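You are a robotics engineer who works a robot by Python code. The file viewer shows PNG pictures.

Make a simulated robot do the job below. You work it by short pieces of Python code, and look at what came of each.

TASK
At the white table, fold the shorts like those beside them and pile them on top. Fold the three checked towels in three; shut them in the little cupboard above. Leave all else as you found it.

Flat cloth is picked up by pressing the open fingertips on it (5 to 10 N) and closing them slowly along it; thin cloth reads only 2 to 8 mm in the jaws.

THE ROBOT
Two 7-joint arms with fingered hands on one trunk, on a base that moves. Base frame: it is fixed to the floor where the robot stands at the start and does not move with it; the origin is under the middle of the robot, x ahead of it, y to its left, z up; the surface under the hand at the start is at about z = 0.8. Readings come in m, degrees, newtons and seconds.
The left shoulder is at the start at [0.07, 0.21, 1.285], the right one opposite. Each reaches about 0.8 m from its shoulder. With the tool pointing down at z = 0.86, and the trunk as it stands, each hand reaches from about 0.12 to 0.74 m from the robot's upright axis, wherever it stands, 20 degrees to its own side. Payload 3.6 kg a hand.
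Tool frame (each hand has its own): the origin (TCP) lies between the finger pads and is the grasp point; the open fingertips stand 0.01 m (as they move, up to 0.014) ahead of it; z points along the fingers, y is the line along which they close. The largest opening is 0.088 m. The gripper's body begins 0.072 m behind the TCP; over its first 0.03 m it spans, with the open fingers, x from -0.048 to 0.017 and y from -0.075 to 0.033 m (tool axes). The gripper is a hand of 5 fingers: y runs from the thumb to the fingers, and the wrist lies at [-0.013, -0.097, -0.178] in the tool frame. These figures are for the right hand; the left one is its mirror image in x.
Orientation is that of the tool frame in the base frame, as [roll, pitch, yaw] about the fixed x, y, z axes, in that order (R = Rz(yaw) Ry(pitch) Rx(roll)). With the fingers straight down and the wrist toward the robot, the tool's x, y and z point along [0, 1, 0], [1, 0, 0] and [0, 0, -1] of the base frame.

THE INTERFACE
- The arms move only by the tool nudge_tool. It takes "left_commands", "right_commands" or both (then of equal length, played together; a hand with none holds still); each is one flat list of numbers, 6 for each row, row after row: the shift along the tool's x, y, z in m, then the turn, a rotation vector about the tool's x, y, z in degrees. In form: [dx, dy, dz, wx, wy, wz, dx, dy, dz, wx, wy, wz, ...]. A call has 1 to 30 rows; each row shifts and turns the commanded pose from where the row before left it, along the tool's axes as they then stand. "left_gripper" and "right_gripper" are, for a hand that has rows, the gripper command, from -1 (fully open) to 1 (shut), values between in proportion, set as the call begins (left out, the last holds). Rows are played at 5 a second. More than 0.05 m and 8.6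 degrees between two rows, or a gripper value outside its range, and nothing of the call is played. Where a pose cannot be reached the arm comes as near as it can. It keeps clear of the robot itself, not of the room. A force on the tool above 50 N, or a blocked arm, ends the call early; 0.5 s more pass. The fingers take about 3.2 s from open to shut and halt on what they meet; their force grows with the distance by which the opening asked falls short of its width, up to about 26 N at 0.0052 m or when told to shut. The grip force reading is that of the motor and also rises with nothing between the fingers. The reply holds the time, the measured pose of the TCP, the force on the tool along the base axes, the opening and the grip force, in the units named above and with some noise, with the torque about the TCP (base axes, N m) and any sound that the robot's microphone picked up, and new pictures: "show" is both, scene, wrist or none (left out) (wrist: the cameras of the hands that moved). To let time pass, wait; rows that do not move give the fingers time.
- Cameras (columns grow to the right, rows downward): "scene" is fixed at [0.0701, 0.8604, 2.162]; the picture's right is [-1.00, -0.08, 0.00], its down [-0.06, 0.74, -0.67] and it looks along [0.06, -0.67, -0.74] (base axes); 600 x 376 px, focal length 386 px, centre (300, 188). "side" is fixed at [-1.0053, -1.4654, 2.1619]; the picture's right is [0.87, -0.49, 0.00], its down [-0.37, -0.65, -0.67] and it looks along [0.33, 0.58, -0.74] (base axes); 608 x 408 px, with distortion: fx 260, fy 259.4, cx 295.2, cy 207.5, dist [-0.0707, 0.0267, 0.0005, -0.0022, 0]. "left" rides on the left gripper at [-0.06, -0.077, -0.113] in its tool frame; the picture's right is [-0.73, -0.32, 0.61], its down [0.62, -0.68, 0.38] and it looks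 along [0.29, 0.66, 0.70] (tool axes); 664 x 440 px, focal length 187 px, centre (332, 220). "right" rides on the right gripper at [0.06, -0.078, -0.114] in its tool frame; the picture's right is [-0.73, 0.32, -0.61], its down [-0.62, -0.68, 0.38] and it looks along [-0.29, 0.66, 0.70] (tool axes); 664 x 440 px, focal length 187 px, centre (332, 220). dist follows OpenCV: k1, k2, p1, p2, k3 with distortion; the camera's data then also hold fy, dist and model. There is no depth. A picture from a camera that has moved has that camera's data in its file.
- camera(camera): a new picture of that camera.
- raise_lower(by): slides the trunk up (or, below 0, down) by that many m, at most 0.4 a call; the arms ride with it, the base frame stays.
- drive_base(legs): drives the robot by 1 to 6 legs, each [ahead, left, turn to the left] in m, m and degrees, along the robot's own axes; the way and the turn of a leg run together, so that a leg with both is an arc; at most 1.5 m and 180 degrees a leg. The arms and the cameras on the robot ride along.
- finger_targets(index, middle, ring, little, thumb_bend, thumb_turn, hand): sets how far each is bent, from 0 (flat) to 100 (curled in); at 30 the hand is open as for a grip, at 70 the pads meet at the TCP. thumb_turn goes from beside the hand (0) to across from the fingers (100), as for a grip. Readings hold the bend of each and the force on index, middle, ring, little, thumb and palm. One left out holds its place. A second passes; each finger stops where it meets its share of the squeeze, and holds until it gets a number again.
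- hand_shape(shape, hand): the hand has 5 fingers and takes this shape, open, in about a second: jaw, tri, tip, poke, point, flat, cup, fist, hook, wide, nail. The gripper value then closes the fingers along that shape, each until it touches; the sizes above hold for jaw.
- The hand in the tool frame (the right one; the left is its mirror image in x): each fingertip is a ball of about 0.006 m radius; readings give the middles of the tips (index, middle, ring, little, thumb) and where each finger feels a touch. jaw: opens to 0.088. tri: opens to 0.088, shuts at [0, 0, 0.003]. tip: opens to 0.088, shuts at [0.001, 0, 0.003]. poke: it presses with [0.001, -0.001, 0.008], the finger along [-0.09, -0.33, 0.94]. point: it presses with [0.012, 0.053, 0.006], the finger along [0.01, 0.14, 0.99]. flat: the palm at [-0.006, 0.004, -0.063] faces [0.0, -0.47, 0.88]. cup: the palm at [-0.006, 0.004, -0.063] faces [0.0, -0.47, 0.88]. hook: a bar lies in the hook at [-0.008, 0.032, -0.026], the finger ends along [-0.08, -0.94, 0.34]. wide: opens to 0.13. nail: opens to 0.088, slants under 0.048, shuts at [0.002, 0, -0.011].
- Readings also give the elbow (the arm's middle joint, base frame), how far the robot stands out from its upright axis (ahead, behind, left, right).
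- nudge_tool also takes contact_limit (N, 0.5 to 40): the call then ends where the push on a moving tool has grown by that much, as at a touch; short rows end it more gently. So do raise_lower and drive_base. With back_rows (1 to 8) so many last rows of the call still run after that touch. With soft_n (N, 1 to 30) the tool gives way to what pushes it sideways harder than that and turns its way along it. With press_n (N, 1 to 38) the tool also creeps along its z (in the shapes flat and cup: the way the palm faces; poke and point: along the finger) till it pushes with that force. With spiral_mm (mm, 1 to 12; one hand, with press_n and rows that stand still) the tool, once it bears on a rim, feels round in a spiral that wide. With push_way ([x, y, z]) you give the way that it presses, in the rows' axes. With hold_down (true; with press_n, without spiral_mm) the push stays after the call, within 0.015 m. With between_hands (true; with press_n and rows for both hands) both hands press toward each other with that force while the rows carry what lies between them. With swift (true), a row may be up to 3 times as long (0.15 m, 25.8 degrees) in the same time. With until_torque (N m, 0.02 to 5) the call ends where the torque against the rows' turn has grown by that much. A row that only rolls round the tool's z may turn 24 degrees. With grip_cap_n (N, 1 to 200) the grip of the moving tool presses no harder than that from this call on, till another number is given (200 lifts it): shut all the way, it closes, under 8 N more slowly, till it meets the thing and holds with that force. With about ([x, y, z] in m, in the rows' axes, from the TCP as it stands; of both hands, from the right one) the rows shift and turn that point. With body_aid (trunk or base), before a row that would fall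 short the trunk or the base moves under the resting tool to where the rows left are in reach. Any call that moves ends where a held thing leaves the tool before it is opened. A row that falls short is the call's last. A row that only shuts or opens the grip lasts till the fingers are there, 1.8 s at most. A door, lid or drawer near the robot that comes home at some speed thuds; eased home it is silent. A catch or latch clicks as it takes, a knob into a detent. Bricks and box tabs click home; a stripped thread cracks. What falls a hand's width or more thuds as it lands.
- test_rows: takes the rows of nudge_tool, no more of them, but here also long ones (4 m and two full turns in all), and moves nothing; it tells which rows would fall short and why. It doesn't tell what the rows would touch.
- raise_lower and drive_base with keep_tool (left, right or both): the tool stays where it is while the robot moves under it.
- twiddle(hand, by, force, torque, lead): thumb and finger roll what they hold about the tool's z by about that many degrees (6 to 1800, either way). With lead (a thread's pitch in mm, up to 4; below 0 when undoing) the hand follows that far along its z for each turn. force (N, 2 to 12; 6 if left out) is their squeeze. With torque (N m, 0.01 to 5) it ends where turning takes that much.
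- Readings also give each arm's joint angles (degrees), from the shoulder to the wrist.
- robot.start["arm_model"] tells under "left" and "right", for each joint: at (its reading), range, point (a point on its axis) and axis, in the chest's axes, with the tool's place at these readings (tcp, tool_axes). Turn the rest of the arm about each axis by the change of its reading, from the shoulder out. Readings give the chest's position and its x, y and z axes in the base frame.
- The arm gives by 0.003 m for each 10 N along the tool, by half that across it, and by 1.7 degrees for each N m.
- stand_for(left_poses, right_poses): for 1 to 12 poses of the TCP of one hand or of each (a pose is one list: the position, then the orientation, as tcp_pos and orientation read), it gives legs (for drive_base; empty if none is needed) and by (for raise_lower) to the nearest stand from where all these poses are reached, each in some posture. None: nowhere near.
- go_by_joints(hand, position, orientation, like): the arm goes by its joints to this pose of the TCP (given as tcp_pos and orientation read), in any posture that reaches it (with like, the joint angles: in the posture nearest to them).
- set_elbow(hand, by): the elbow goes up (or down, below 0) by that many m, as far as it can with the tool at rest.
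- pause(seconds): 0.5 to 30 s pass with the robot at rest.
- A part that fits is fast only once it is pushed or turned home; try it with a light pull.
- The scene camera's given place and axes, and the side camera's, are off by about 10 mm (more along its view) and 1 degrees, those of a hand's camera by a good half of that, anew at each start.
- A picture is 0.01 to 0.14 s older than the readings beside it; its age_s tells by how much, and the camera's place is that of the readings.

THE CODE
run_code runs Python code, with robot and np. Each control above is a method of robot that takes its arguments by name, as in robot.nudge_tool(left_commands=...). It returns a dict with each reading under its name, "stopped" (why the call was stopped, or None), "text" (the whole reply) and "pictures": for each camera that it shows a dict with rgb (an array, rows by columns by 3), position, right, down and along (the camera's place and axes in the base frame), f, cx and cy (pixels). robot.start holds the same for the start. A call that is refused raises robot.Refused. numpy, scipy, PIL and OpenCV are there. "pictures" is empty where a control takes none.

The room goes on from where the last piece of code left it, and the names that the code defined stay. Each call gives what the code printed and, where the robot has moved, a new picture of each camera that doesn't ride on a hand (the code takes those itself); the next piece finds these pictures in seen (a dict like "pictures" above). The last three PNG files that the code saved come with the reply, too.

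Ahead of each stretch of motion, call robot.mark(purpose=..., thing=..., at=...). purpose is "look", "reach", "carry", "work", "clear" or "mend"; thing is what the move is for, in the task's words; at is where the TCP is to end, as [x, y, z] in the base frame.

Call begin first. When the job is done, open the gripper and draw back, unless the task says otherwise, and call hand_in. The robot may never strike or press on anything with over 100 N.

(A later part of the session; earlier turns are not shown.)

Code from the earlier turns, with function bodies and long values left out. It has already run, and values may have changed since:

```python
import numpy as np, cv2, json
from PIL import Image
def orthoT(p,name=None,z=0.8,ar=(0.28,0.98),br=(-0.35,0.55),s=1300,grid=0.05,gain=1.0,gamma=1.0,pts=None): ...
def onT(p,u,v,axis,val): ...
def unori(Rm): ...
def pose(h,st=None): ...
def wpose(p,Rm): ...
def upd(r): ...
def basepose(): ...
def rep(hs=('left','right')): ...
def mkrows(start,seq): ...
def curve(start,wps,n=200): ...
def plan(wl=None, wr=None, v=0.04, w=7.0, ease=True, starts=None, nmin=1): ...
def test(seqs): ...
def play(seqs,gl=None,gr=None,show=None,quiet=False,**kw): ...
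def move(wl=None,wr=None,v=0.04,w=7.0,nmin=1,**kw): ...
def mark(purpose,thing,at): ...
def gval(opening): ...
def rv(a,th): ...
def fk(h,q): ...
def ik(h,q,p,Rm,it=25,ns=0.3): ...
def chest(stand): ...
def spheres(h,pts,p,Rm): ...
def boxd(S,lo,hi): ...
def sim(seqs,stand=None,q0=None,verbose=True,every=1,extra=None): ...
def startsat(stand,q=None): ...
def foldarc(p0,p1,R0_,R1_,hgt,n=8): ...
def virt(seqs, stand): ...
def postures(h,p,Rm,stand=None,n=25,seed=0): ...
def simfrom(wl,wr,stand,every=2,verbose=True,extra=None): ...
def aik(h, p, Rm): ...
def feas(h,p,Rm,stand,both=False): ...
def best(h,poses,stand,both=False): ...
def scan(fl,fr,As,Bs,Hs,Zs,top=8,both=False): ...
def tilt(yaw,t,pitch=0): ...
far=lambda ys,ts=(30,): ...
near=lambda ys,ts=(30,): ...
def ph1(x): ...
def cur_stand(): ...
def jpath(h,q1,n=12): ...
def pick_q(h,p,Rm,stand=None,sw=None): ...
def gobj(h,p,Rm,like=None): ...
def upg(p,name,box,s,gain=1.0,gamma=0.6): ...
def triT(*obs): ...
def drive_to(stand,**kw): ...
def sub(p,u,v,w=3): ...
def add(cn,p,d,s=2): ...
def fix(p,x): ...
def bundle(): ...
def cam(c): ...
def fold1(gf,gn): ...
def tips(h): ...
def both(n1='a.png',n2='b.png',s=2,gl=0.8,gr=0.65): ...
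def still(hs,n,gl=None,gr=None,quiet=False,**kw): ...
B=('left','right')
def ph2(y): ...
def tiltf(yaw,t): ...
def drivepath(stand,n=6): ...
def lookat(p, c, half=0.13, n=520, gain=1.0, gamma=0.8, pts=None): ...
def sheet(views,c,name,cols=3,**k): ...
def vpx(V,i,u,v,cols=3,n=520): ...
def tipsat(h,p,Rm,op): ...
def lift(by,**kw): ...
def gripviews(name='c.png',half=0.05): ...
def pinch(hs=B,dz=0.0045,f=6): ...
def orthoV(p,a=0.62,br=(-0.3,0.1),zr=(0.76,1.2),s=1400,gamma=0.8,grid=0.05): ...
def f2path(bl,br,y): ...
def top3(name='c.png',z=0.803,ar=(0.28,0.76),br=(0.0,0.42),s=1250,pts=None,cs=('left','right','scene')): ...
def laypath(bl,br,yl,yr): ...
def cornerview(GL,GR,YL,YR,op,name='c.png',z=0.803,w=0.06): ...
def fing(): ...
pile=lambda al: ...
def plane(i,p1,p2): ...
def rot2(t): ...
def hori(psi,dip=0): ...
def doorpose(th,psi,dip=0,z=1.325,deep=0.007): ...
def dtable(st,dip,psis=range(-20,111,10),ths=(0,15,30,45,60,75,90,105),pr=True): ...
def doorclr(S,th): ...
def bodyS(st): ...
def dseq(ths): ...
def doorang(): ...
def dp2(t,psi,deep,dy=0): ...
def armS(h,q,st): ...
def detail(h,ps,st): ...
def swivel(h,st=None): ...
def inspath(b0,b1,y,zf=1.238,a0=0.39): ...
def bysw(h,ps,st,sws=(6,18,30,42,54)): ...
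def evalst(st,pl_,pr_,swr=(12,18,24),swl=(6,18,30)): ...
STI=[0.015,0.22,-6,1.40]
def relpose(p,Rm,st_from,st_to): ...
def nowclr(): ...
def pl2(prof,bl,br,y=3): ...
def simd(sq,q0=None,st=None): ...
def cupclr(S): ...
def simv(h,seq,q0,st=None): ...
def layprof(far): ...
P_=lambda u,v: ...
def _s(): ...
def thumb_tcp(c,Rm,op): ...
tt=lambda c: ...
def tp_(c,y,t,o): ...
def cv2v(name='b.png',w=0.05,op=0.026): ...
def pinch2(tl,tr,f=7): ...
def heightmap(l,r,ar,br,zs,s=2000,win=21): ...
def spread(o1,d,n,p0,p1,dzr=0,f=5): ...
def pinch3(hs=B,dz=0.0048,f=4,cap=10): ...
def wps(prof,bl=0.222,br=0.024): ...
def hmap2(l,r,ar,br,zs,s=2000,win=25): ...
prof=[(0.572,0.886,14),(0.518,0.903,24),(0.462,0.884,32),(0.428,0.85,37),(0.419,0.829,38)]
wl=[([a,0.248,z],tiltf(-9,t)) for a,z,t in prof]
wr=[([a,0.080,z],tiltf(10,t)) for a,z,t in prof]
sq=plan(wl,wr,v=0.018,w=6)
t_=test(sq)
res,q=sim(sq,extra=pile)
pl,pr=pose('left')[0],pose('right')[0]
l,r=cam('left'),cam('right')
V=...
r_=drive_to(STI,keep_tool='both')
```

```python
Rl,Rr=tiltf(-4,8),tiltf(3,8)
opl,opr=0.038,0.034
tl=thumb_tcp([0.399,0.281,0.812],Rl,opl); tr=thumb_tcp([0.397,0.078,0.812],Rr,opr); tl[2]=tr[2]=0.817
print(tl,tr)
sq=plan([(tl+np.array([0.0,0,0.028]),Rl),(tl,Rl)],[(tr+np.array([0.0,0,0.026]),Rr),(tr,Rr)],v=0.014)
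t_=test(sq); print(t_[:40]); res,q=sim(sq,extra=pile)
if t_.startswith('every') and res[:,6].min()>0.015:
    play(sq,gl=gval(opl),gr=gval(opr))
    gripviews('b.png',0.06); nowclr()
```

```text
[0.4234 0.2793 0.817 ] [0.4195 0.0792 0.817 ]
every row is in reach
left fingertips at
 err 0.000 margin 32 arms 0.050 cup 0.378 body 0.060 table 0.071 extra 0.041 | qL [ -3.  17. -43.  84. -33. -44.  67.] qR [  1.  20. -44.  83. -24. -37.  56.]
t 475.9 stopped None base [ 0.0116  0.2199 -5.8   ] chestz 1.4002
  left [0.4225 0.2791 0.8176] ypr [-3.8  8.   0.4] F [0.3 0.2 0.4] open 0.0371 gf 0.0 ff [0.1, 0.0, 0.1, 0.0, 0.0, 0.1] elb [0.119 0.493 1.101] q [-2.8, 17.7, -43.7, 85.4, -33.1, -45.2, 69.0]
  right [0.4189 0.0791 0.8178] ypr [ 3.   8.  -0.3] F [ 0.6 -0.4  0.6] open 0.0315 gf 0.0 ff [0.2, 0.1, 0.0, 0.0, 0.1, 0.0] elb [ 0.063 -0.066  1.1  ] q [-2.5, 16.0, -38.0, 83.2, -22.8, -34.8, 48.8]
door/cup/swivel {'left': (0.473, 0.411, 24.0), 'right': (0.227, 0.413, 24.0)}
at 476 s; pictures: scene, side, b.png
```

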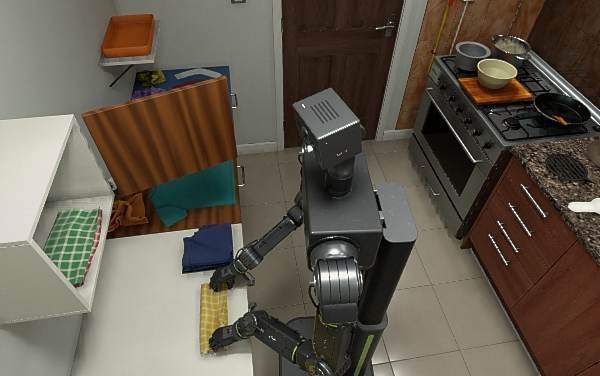

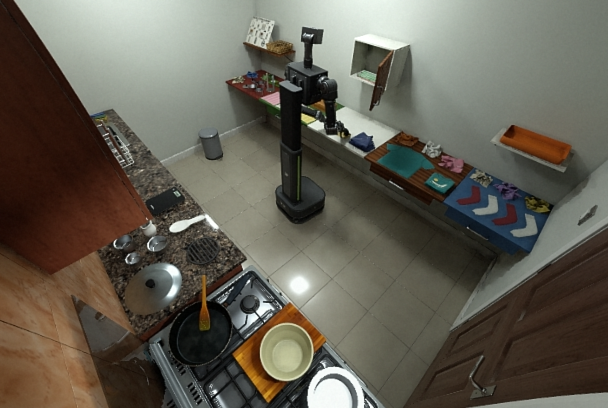

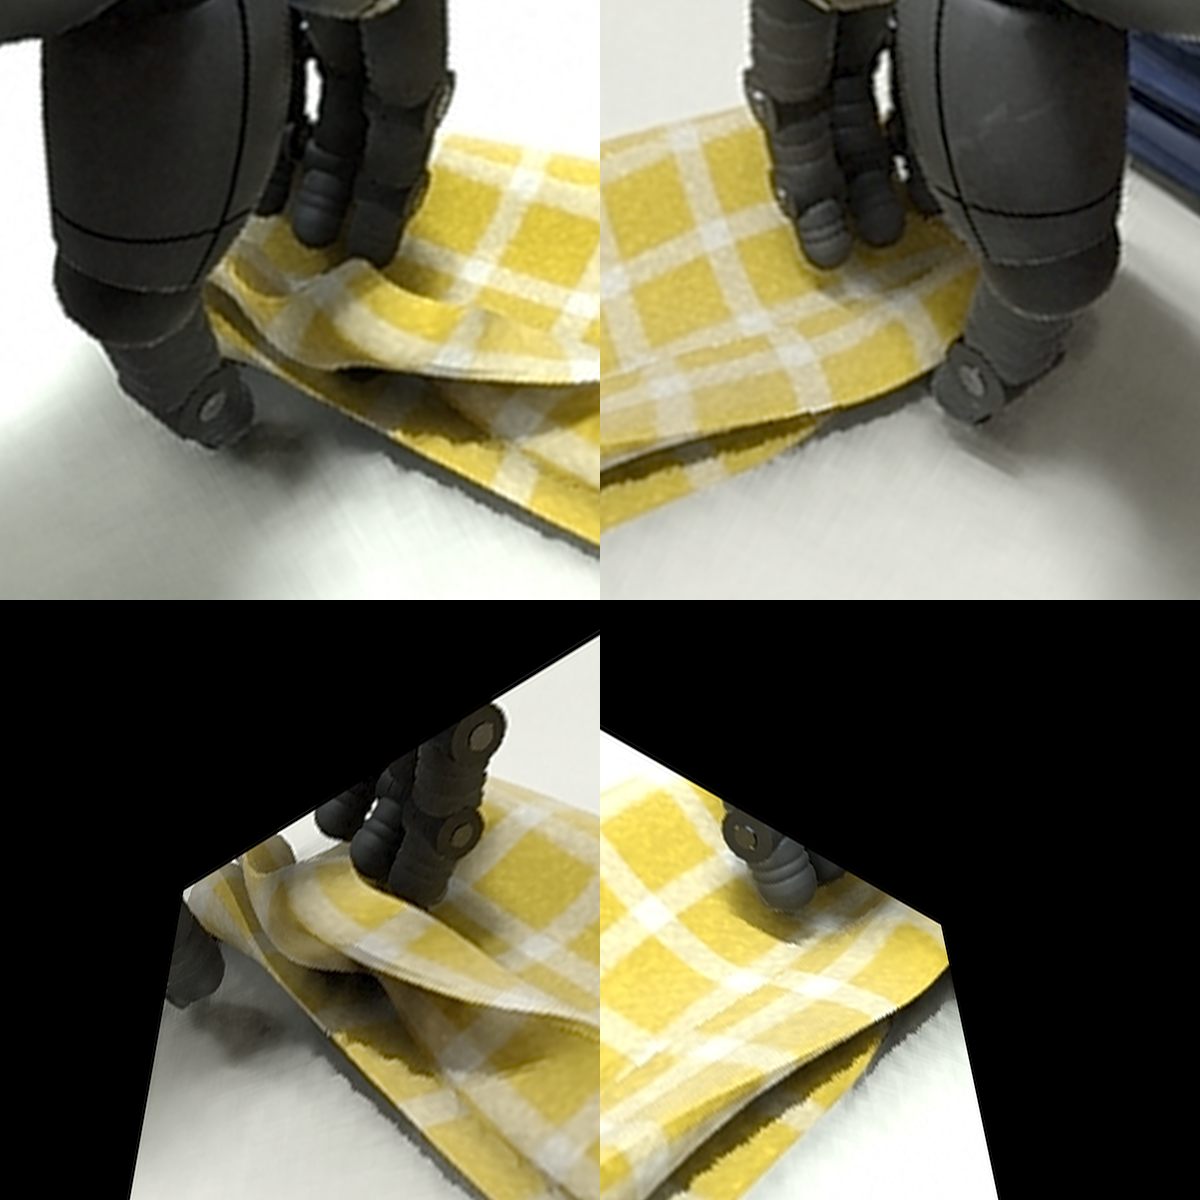

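```python
pinch3(dz=0.0045,f=4,cap=10)
mark('carry','yellow towel',[0.745,0.222,1.29])
pl,pr=pose('left')[0],pose('right')[0]
move([(pl+np.array([0.002,-0.001,0.04]),tiltf(-3,11))],[(pr+np.array([0.004,0.0,0.04]),tiltf(3,11))],v=0.015); fing()
gripviews('b.png',0.07); nowclr()
```

```text
[('left', np.float64(0.8138), 8.7), ('right', np.float64(0.8126), 10.1)]
t 479.9 stopped None base [ 0.0116  0.2199 -5.8   ] chestz 1.4002
  left [0.4227 0.2788 0.8139] ypr [-3.8  8.1  0.4] F [-0.5 -0.5  4. ] open 0.0 gf 10.3 ff [0.0, 0.0, 0.0, 0.0, 0.0, 0.0] elb [0.119 0.49  1.101] q [-2.6, 17.2, -43.6, 84.1, -33.7, -44.5, 69.3]
  right [0.4189 0.0799 0.8137] ypr [ 3.   8.2 -0.2] F [1.  1.2 4.8] open 0.0 gf 9.6 ff [0.0, 0.0, 0.0, 0.0, 0.0, 0.0] elb [ 0.064 -0.063  1.099] q [-2.4, 15.4, -37.7, 81.8, -23.5, -33.7, 49.1]
left 10.3 0.0 [[-0.005, 0.003, 0.0029], [0.0082, 0.0009, 0.0039], [-0.0009, -0.0087, 0.0028]]
right 9.6 0.0 [[0.0061, 0.0034, 0.0033], [-0.0087, 0.0029, 0.0041], [0.0014, -0.0096, 0.0032]]
t 481.4 stopped None base [ 0.0116  0.2199 -5.8   ] chestz 1.4002
  left [0.4248 0.2779 0.8524] ypr [-3.2 10.7  0.7] F [-0.6 -0.3 -0.2] open 0.0 gf 9.9 ff [0.0, 0.1, 0.0, 0.1, 0.0, 0.1] elb [0.109 0.5   1.103] q [-4.9, 18.9, -42.7, 93.4, -34.1, -49.4, 66.9]
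  right [0.4231 0.0789 0.8514] ypr [ 3.2 10.7 -0.8] F [ 1.1 -0.1  0.9] open 0.0 gf 10.4 ff [0.0, 0.1, 0.0, 0.0, 0.0, 0.1] elb [ 0.053 -0.074  1.102] q [-4.4, 17.6, -37.1, 91.1, -23.1, -38.2, 47.3]
left 9.9 0.0 [[-0.0053, 0.0033, 0.0041], [0.0082, 0.0009, 0.0039], [-0.0009, -0.0087, 0.0028]]
right 10.4 0.0 [[0.0061, 0.0034, 0.0033], [-0.0087, 0.0029, 0.0041], [-0.0004, -0.0102, 0.0031]]
door/cup/swivel {'left': (0.455, 0.386, 18.0), 'right': (0.226, 0.388, 24.0)}
at 481 s; pictures: scene, side, b.png
```

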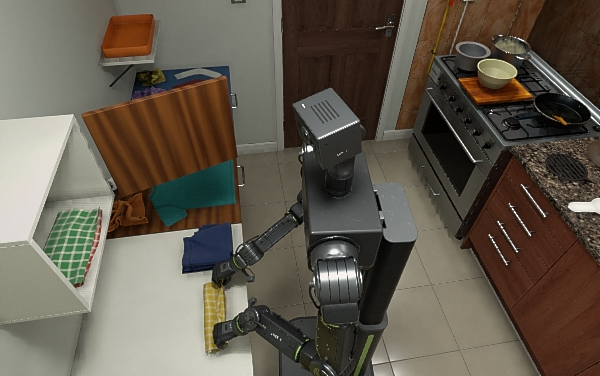

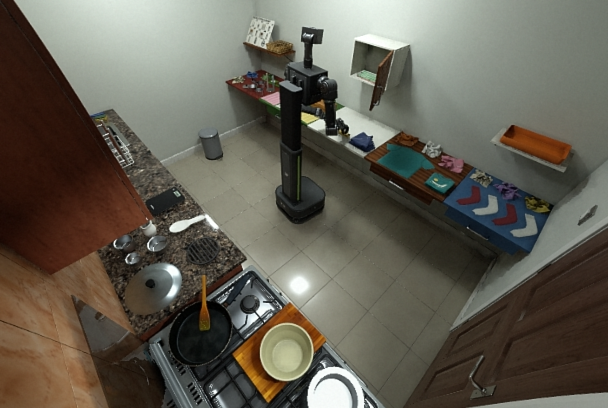

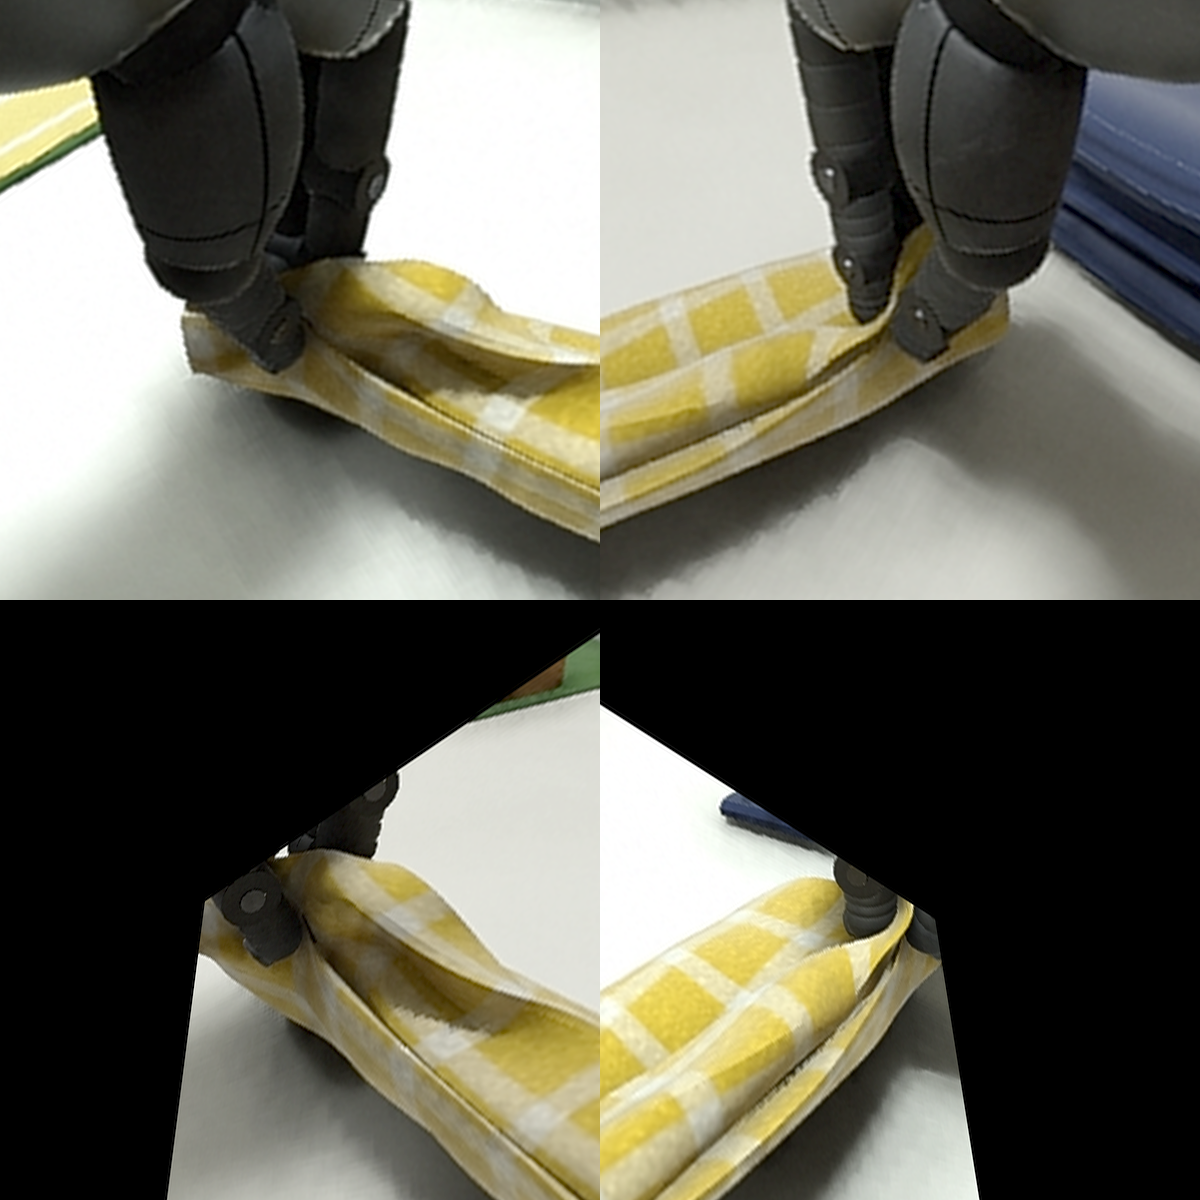

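```python
prof=[(0.45,0.96,19),(0.58,1.16,40),(0.622,1.27,47)]
wl=[([a,b_,z],tiltf(y_,t)) for (a,z,t),b_,y_ in zip(prof,(0.268,0.236,0.222),(-2,0,1))]
wr=[([a,b_-0.1985,z],tiltf(y_,t)) for (a,z,t),b_,y_ in zip(prof,(0.268,0.236,0.222),(3,3,2))]
sq=plan(wl,wr,v=0.035,w=6); t_=test(sq); print(t_[:30]); o,q=simd(sq)
if t_.startswith('every') and o[:,[2,4,7,9]].min()>0.035:
    play(sq); fing(); nowclr()
    r_=upd(robot.set_elbow(hand='right',by=-0.055)); print(r_['stopped']); nowclr()
    wl_,wr_=wps([(0.646,1.378,52),(0.695,1.394,54)],bl=0.222,br=0.0235)
    sq=plan(wl_,wr_,v=0.03); o,q=simd(sq); t_=test(sq); print(t_[:30])
    if t_.startswith('every') and o[:,[2,4,7,9]].min()>0.02:
        play(sq); fing(); nowclr()
    l,r=cam('left'),cam('right')
    Image.fromarray(np.hstack([orthoV(l,a=0.70,br=(-0.08,0.32),zr=(1.2,1.44),s=2300,grid=0.02),orthoV(r,a=0.70,br=(-0.08,0.32),zr=(1.2,1.44),s=2300,grid=0.02,gamma=0.65)])).save('c.png')
    both()
```

```text
every row is in reach
left fin
left err 0.000 margin 16 door 0.259 (elbow 0.431) cup 0.070
right err 0.000 margin 27 door 0.051 (elbow 0.051) cup 0.070
t 485.0 stopped None base [ 0.0116  0.2199 -5.8   ] chestz 1.4004
  left [0.621  0.2217 1.2706] ypr [ 1.6 47.1 -1.3] F [-1.1 -0.2  0.1] open 0.0 gf 10.4 ff [0.0, 0.1, 0.0, 0.0, 0.1, 0.0] elb [0.282 0.424 1.149] q [30.5, 7.5, -36.1, 113.7, -32.0, -70.6, 43.4]
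  right [0.6203 0.022  1.2712] ypr [ 2.7 47.  -2.2] F [1.9 0.6 1.3] open 0.0 gf 10.3 ff [0.0, 0.0, 0.0, 0.1, 0.0, 0.0] elb [ 0.213 -0.128  1.167] q [30.4, 24.1, -27.8, 115.3, -4.4, -54.6, 34.9]
left 10.4 0.0 [[-0.0053, 0.0033, 0.0041], [0.0082, 0.0009, 0.0039], [-0.0009, -0.0087, 0.0028]]
right 10.3 0.0 [[0.0061, 0.0034, 0.0033], [-0.0087, 0.0029, 0.0041], [0.0003, -0.0091, 0.0028]]
door/cup/swivel {'left': (0.264, 0.078, 24.0), 'right': (0.054, 0.082, 36.0)}
None
door/cup/swivel {'left': (0.264, 0.079, 24.0), 'right': (0.07, 0.082, 0.0)}
left err 0.000 margin 11 door 0.236 (elbow 0.404) cup 0.036
right err 0.000 margin 21 door 0.028 (elbow 0.028) cup 0.053
every row is in reach
left fin
t 488.7 stopped None base [ 0.0116  0.2199 -5.8   ] chestz 1.4008
  left [0.695  0.2217 1.3938] ypr [ 1.4 54.2 -1. ] F [-2.4 -0.2 -0.3] open 0.0 gf 10.0 ff [0.0, 0.1, 0.0, 0.0, 0.1, 0.0] elb [0.355 0.401 1.222] q [49.9, 4.3, -31.2, 100.2, -25.2, -67.1, 38.7]
  right [0.6949 0.0237 1.3945] ypr [ 3.5 54.  -2.9] F [2.3 0.  1. ] open 0.0 gf 9.6 ff [0.0, 0.0, 0.1, 0.0, 0.1, 0.0] elb [ 0.296 -0.076  1.22 ] q [48.3, 11.8, -20.7, 99.6, 1.0, -52.9, 20.7]
left 10.0 0.0 [[-0.0053, 0.0033, 0.0041], [0.0082, 0.0009, 0.0039], [-0.0009, -0.0087, 0.0028]]
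right 9.6 0.0 [[0.0061, 0.0034, 0.0033], [-0.0087, 0.0029, 0.0041], [0.0003, -0.0091, 0.0028]]
door/cup/swivel {'left': (0.241, 0.033, 24.0), 'right': (0.054, 0.058, 24.0)}
at 489 s; pictures: scene, side, c.png, a.png, b.png
```

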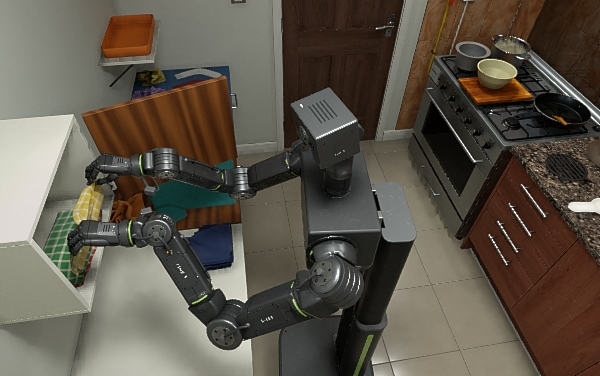

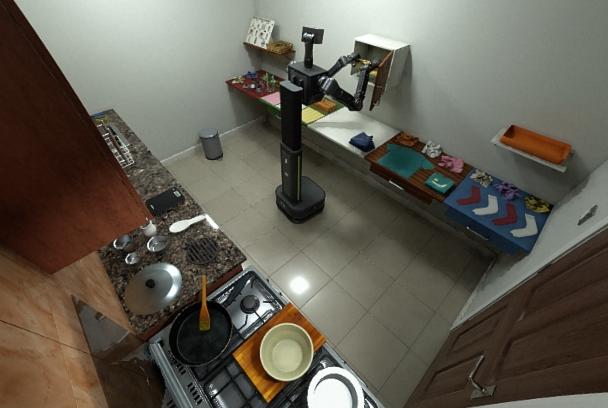

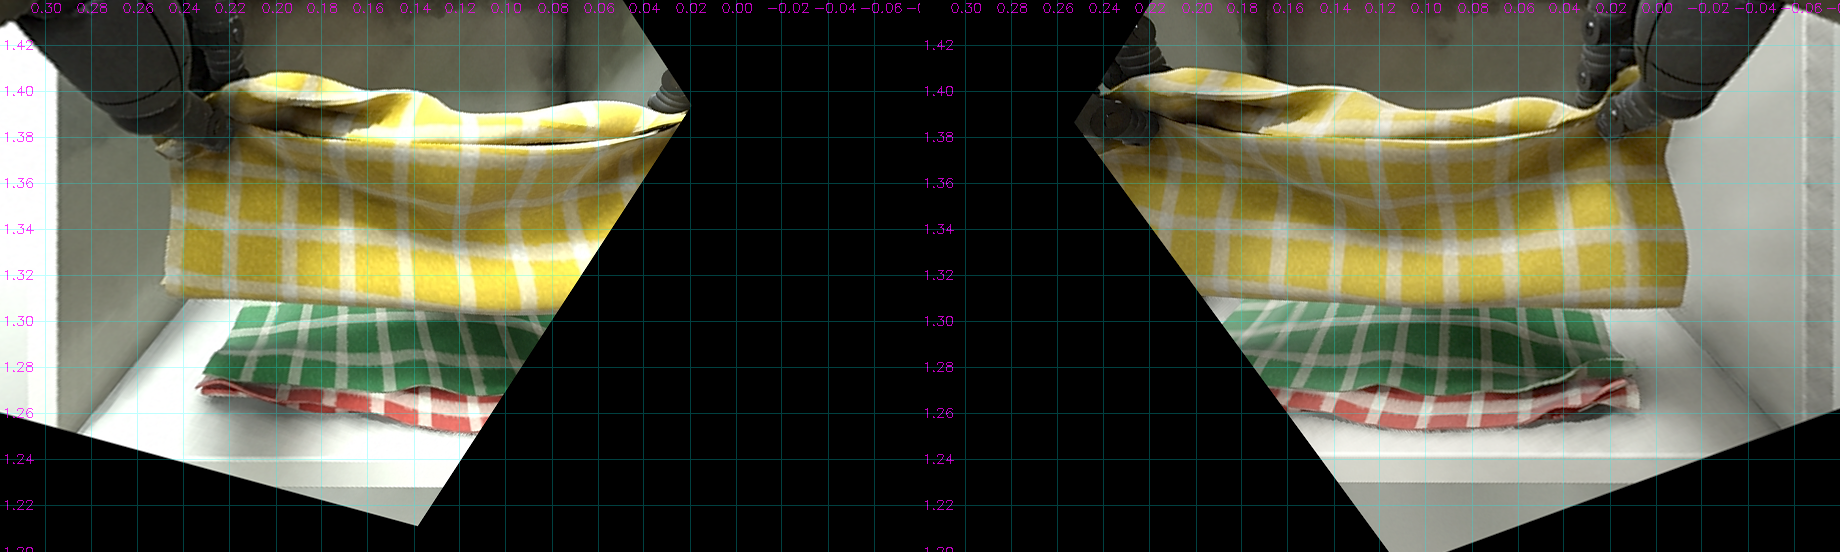

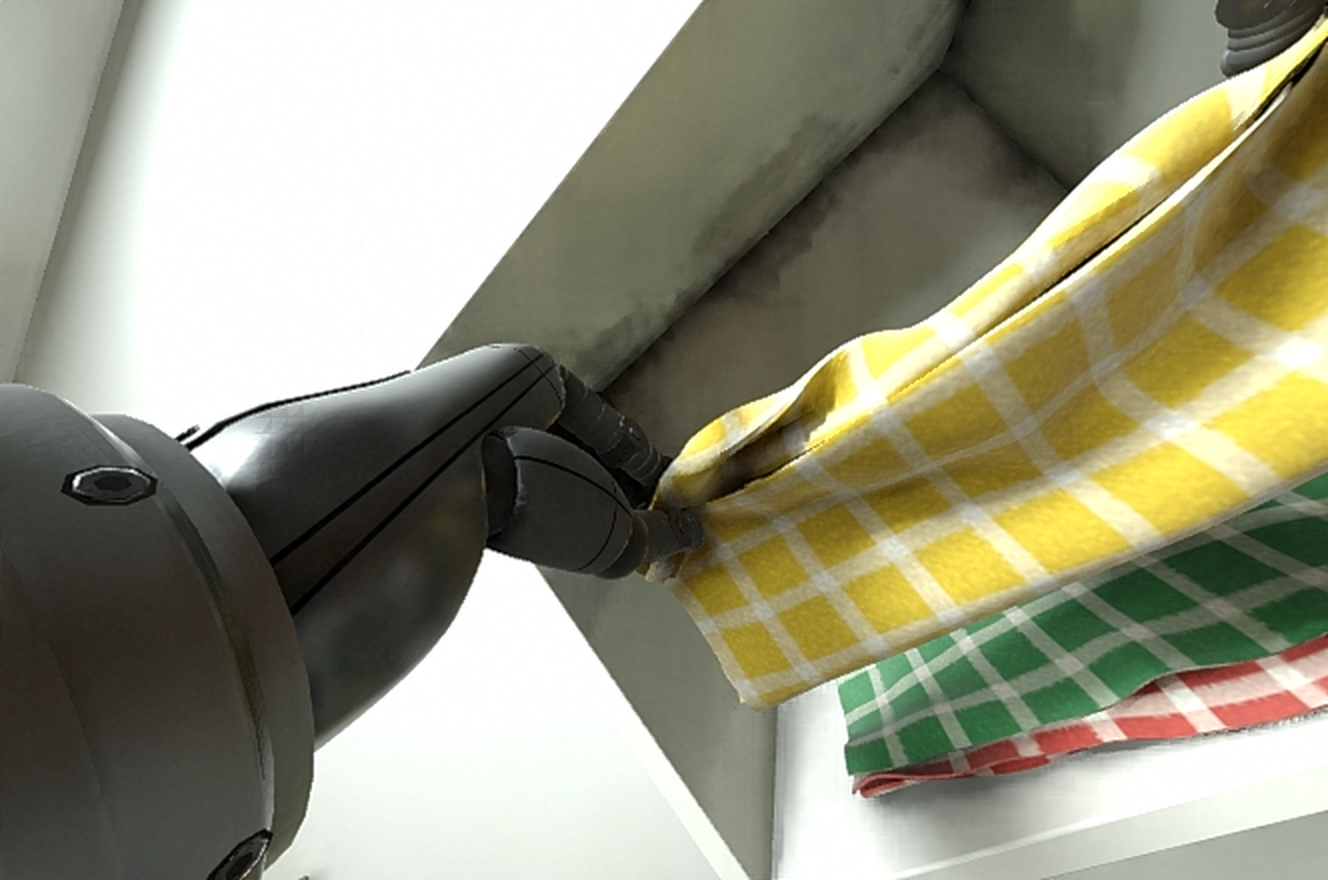

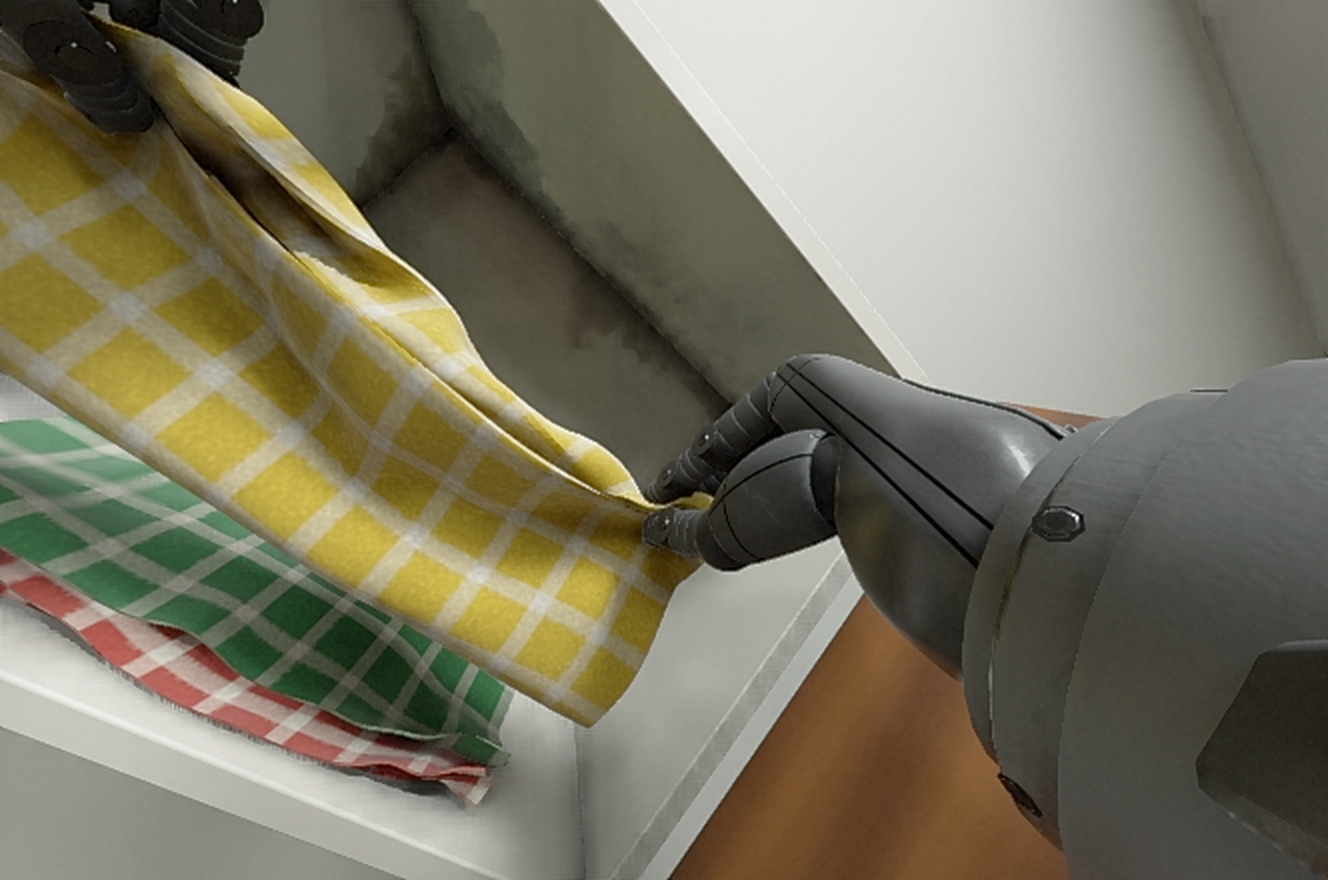

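```python
wl_,wr_=wps([(0.78,1.389,54),(0.826,1.382,54),(0.839,1.362,54),(0.825,1.337,53)],br=0.0235)
sq=plan(wl_,wr_,v=0.022); o,q=simd(sq); t_=test(sq); print(t_[:30])
if t_.startswith('every') and o[:,[2,4,7,9]].min()>0.015:
    play(sq); nowclr()
    l,r=cam('left'),cam('right'); upg(l,'a.png',(0,0,664,440),2,1,0.8)
    wl_,wr_=wps([(0.797,1.312,51),(0.772,1.294,48),(0.755,1.287,48)],br=0.0235)
    sq=plan(wl_,wr_,v=0.016); o,q=simd(sq)
    if o[:,[2,4,7,9]].min()>0.012:
        play(sq); fing(); nowclr()
    l,r,s=cam('left'),cam('right'),cam('scene')
    Image.fromarray(np.hstack([lookat(l,np.array([0.75,0.15,1.27]),0.1,900)['rgb'],lookat(r,np.array([0.75,0.09,1.27]),0.1,900,gamma=0.65)['rgb']])).save('b.png')
    Image.fromarray(lookat(s,np.array([0.78,0.12,1.25]),0.17,800)['rgb']).save('c.png')
```

```text
left err 0.000 margin 17 door 0.208 (elbow 0.380) cup 0.020
right err 0.000 margin 30 door 0.031 (elbow 0.038) cup 0.033
every row is in reach
left fin
t 492.6 stopped None base [ 0.0116  0.2199 -5.8   ] chestz 1.3998
  left [0.8246 0.2221 1.3374] ypr [ 1.7 52.7 -1.2] F [-1.5  0.2  0.6] open 0.0 gf 9.9 ff [0.0, 0.1, 0.0, 0.0, 0.0, 0.0] elb [0.389 0.395 1.286] q [64.1, 4.4, -39.3, 59.6, -26.7, -44.1, 59.5]
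  right [0.8245 0.024  1.3372] ypr [ 3.3 53.  -2.7] F [2.7 1.6 1.8] open 0.0 gf 10.5 ff [0.0, 0.1, 0.0, 0.1, 0.0, 0.0] elb [ 0.343 -0.044  1.288] q [63.8, 5.5, -27.8, 53.6, -2.4, -24.4, 27.8]
door/cup/swivel {'left': (0.212, 0.018, 36.0), 'right': (0.036, 0.042, 30.0)}
left err 0.000 margin 24 door 0.207 (elbow 0.388) cup 0.023
right err 0.000 margin 30 door 0.025 (elbow 0.025) cup 0.033
t 494.7 stopped None base [ 0.0116  0.2199 -5.8   ] chestz 1.4008
  left [0.7546 0.2226 1.2869] ypr [ 1.4 48.2 -1.2] F [-1.1 -1.3  0.1] open 0.0 gf 10.1 ff [0.0, 0.1, 0.1, 0.0, 0.0, 0.0] elb [0.359 0.428 1.229] q [51.6, 10.1, -40.9, 82.2, -23.7, -56.6, 55.9]
  right [0.7548 0.0234 1.2873] ypr [ 2.6 48.1 -1.8] F [2.5 0.8 1.1] open 0.0 gf 9.7 ff [0.0, 0.0, 0.1, 0.0, 0.1, 0.0] elb [ 0.298 -0.074  1.22 ] q [48.6, 11.9, -27.3, 79.4, -1.6, -38.3, 27.9]
left 10.1 0.0 [[-0.0053, 0.0033, 0.0041], [0.0082, 0.0009, 0.0039], [-0.0009, -0.0087, 0.0028]]
right 9.7 0.0 [[0.0061, 0.0034, 0.0033], [-0.0087, 0.0029, 0.0041], [0.0003, -0.0091, 0.0028]]
door/cup/swivel {'left': (0.224, 0.021, 36.0), 'right': (0.047, 0.037, 30.0)}
at 495 s; pictures: scene, side, a.png, b.png, c.png
```

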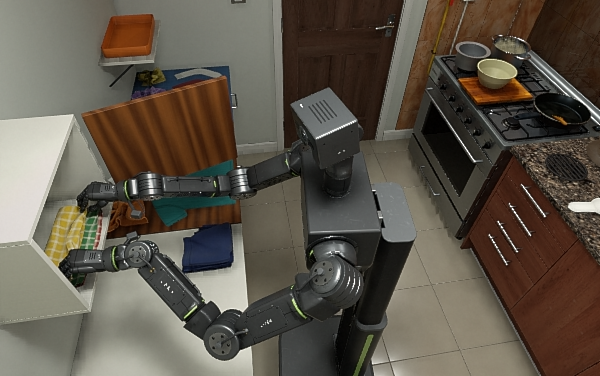

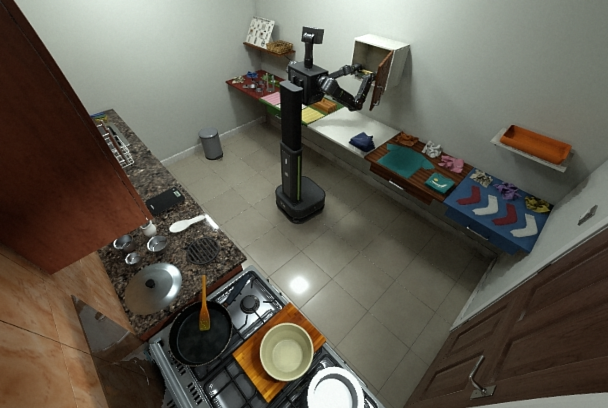

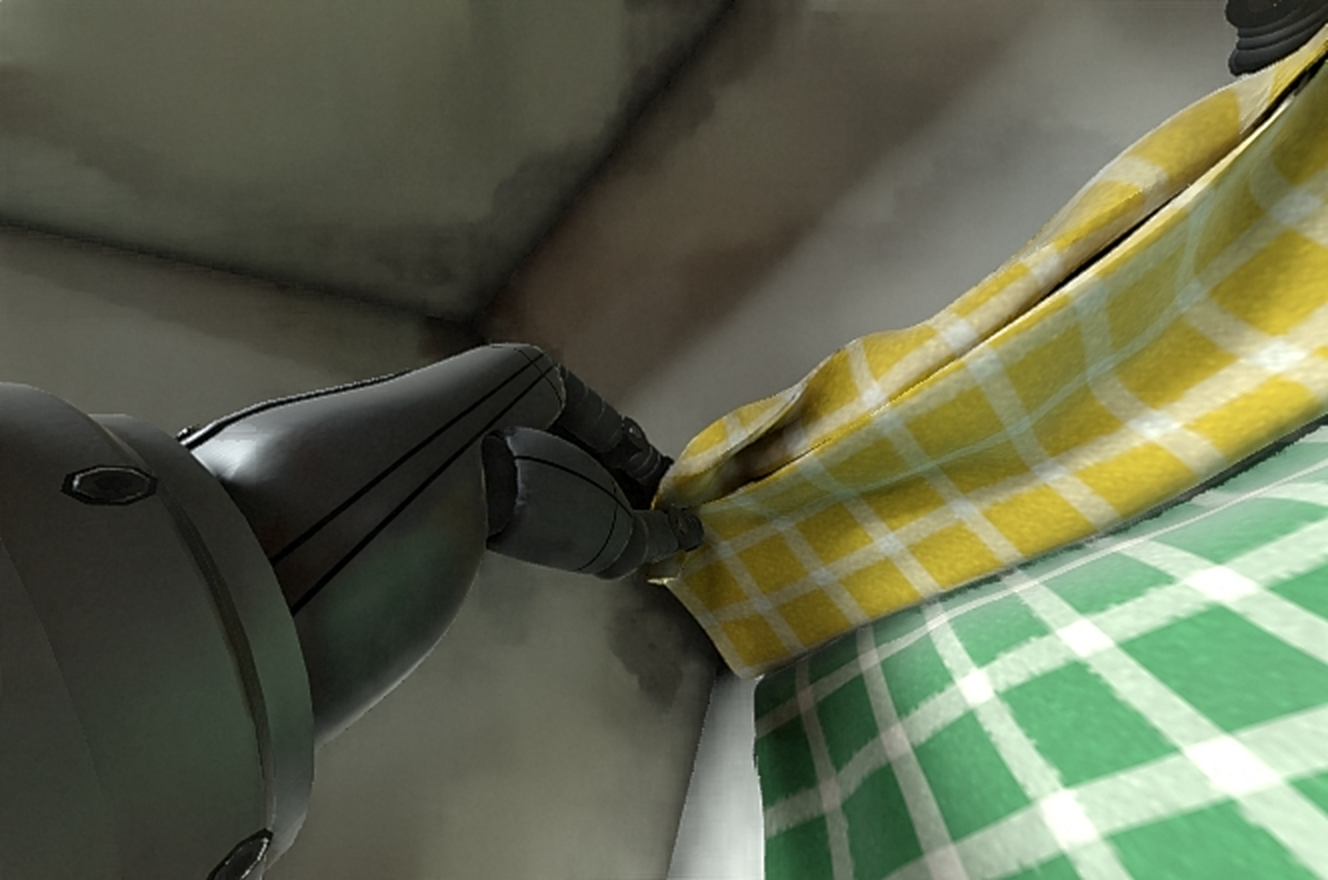

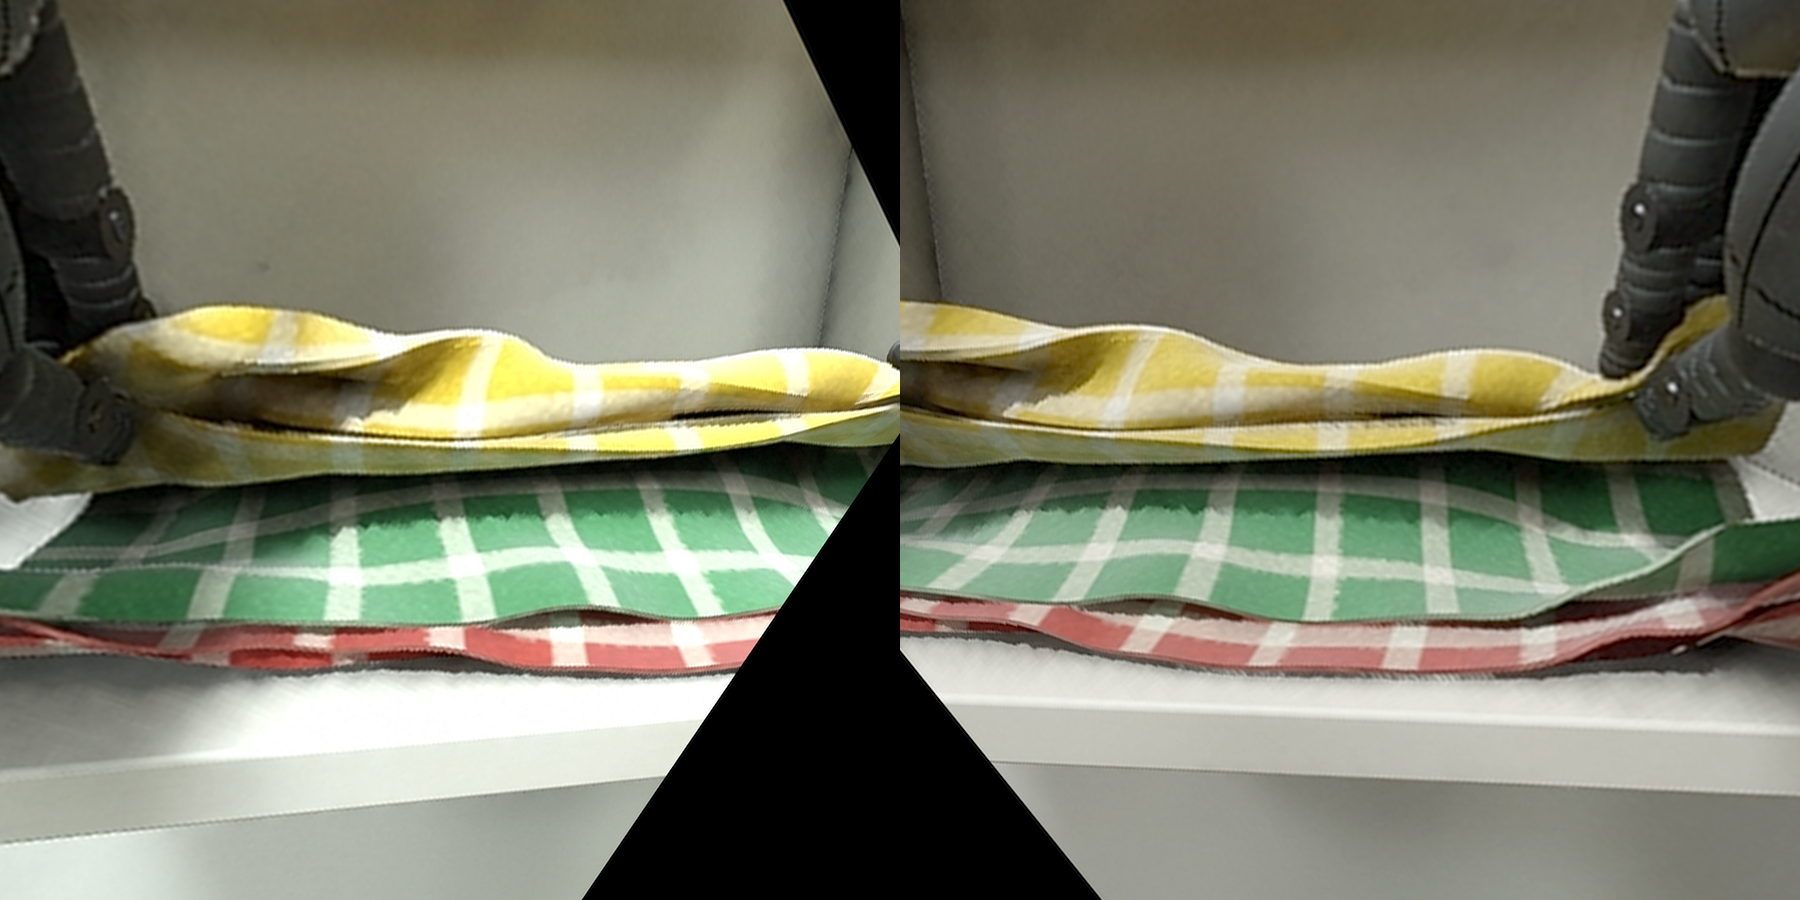

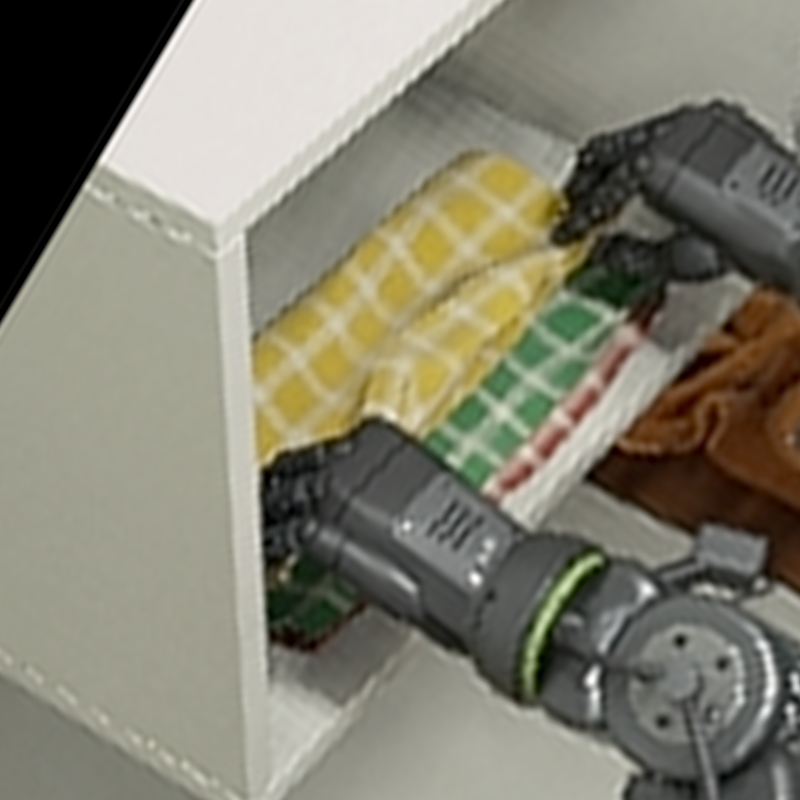

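```python
wl_,wr_=wps([(0.749,1.282,48)],br=0.0235)
move(wl_,wr_,v=0.006,nmin=2,quiet=True)
mark('clear','yellow towel',[0.665,0.222,1.315])
still(B,3,gl=gval(0.024),gr=gval(0.024),quiet=True)
wl_,wr_=wps([(0.724,1.292,48),(0.665,1.318,46)],bl=0.222,br=0.028)
sq=plan(wl_,wr_,v=0.018); o2,q2=simd(sq)
play(sq); nowclr()
l,r,s=cam('left'),cam('right'),cam('scene')
A=lookat(l,np.array([0.775,0.13,1.27]),0.14,950); Bq=lookat(r,np.array([0.775,0.12,1.27]),0.14,950,gamma=0.65)
Image.fromarray(np.hstack([A['rgb'],Bq['rgb']])).save('b.png')
Image.fromarray(np.hstack([lookat(s,np.array([0.78,0.12,1.25]),0.17,800)['rgb'],cv2.resize(orthoT(s,z=1.27,ar=(0.68,0.93),br=(-0.08,0.32),s=2800),(1120,700)).tolist() and np.pad(cv2.resize(orthoT(s,z=1.27,ar=(0.68,0.93),br=(-0.08,0.32),s=2800),(1120,700)),((0,100),(0,0),(0,0)))])).save('c.png')
```

```text
left err 0.000 margin 13 door 0.222 (elbow 0.414) cup 0.026
right err 0.000 margin 24 door 0.011 (elbow 0.011) cup 0.030
t 499.5 stopped None base [ 0.0116  0.2199 -5.8   ] chestz 1.4003
  left [0.6653 0.222  1.3185] ypr [ 1.8 45.8 -1.3] F [-1.7  0.6  0.3] open 0.0245 gf 0.1 ff [0.1, 0.1, 0.0, 0.0, 0.0, 0.0] elb [0.345 0.443 1.209] q [47.0, 12.7, -41.0, 105.7, -20.2, -75.9, 48.7]
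  right [0.6646 0.0276 1.318 ] ypr [ 2.9 46.3 -1.6] F [2.  0.9 1.4] open 0.0241 gf 0.1 ff [0.1, 0.0, 0.0, 0.0, 0.0, 0.1] elb [ 0.264 -0.108  1.197] q [41.4, 18.9, -26.7, 106.0, 1.9, -56.9, 28.8]
door/cup/swivel {'left': (0.25, 0.045, 36.0), 'right': (0.04, 0.071, 30.0)}
at 500 s; pictures: scene, side, b.png, c.png
```

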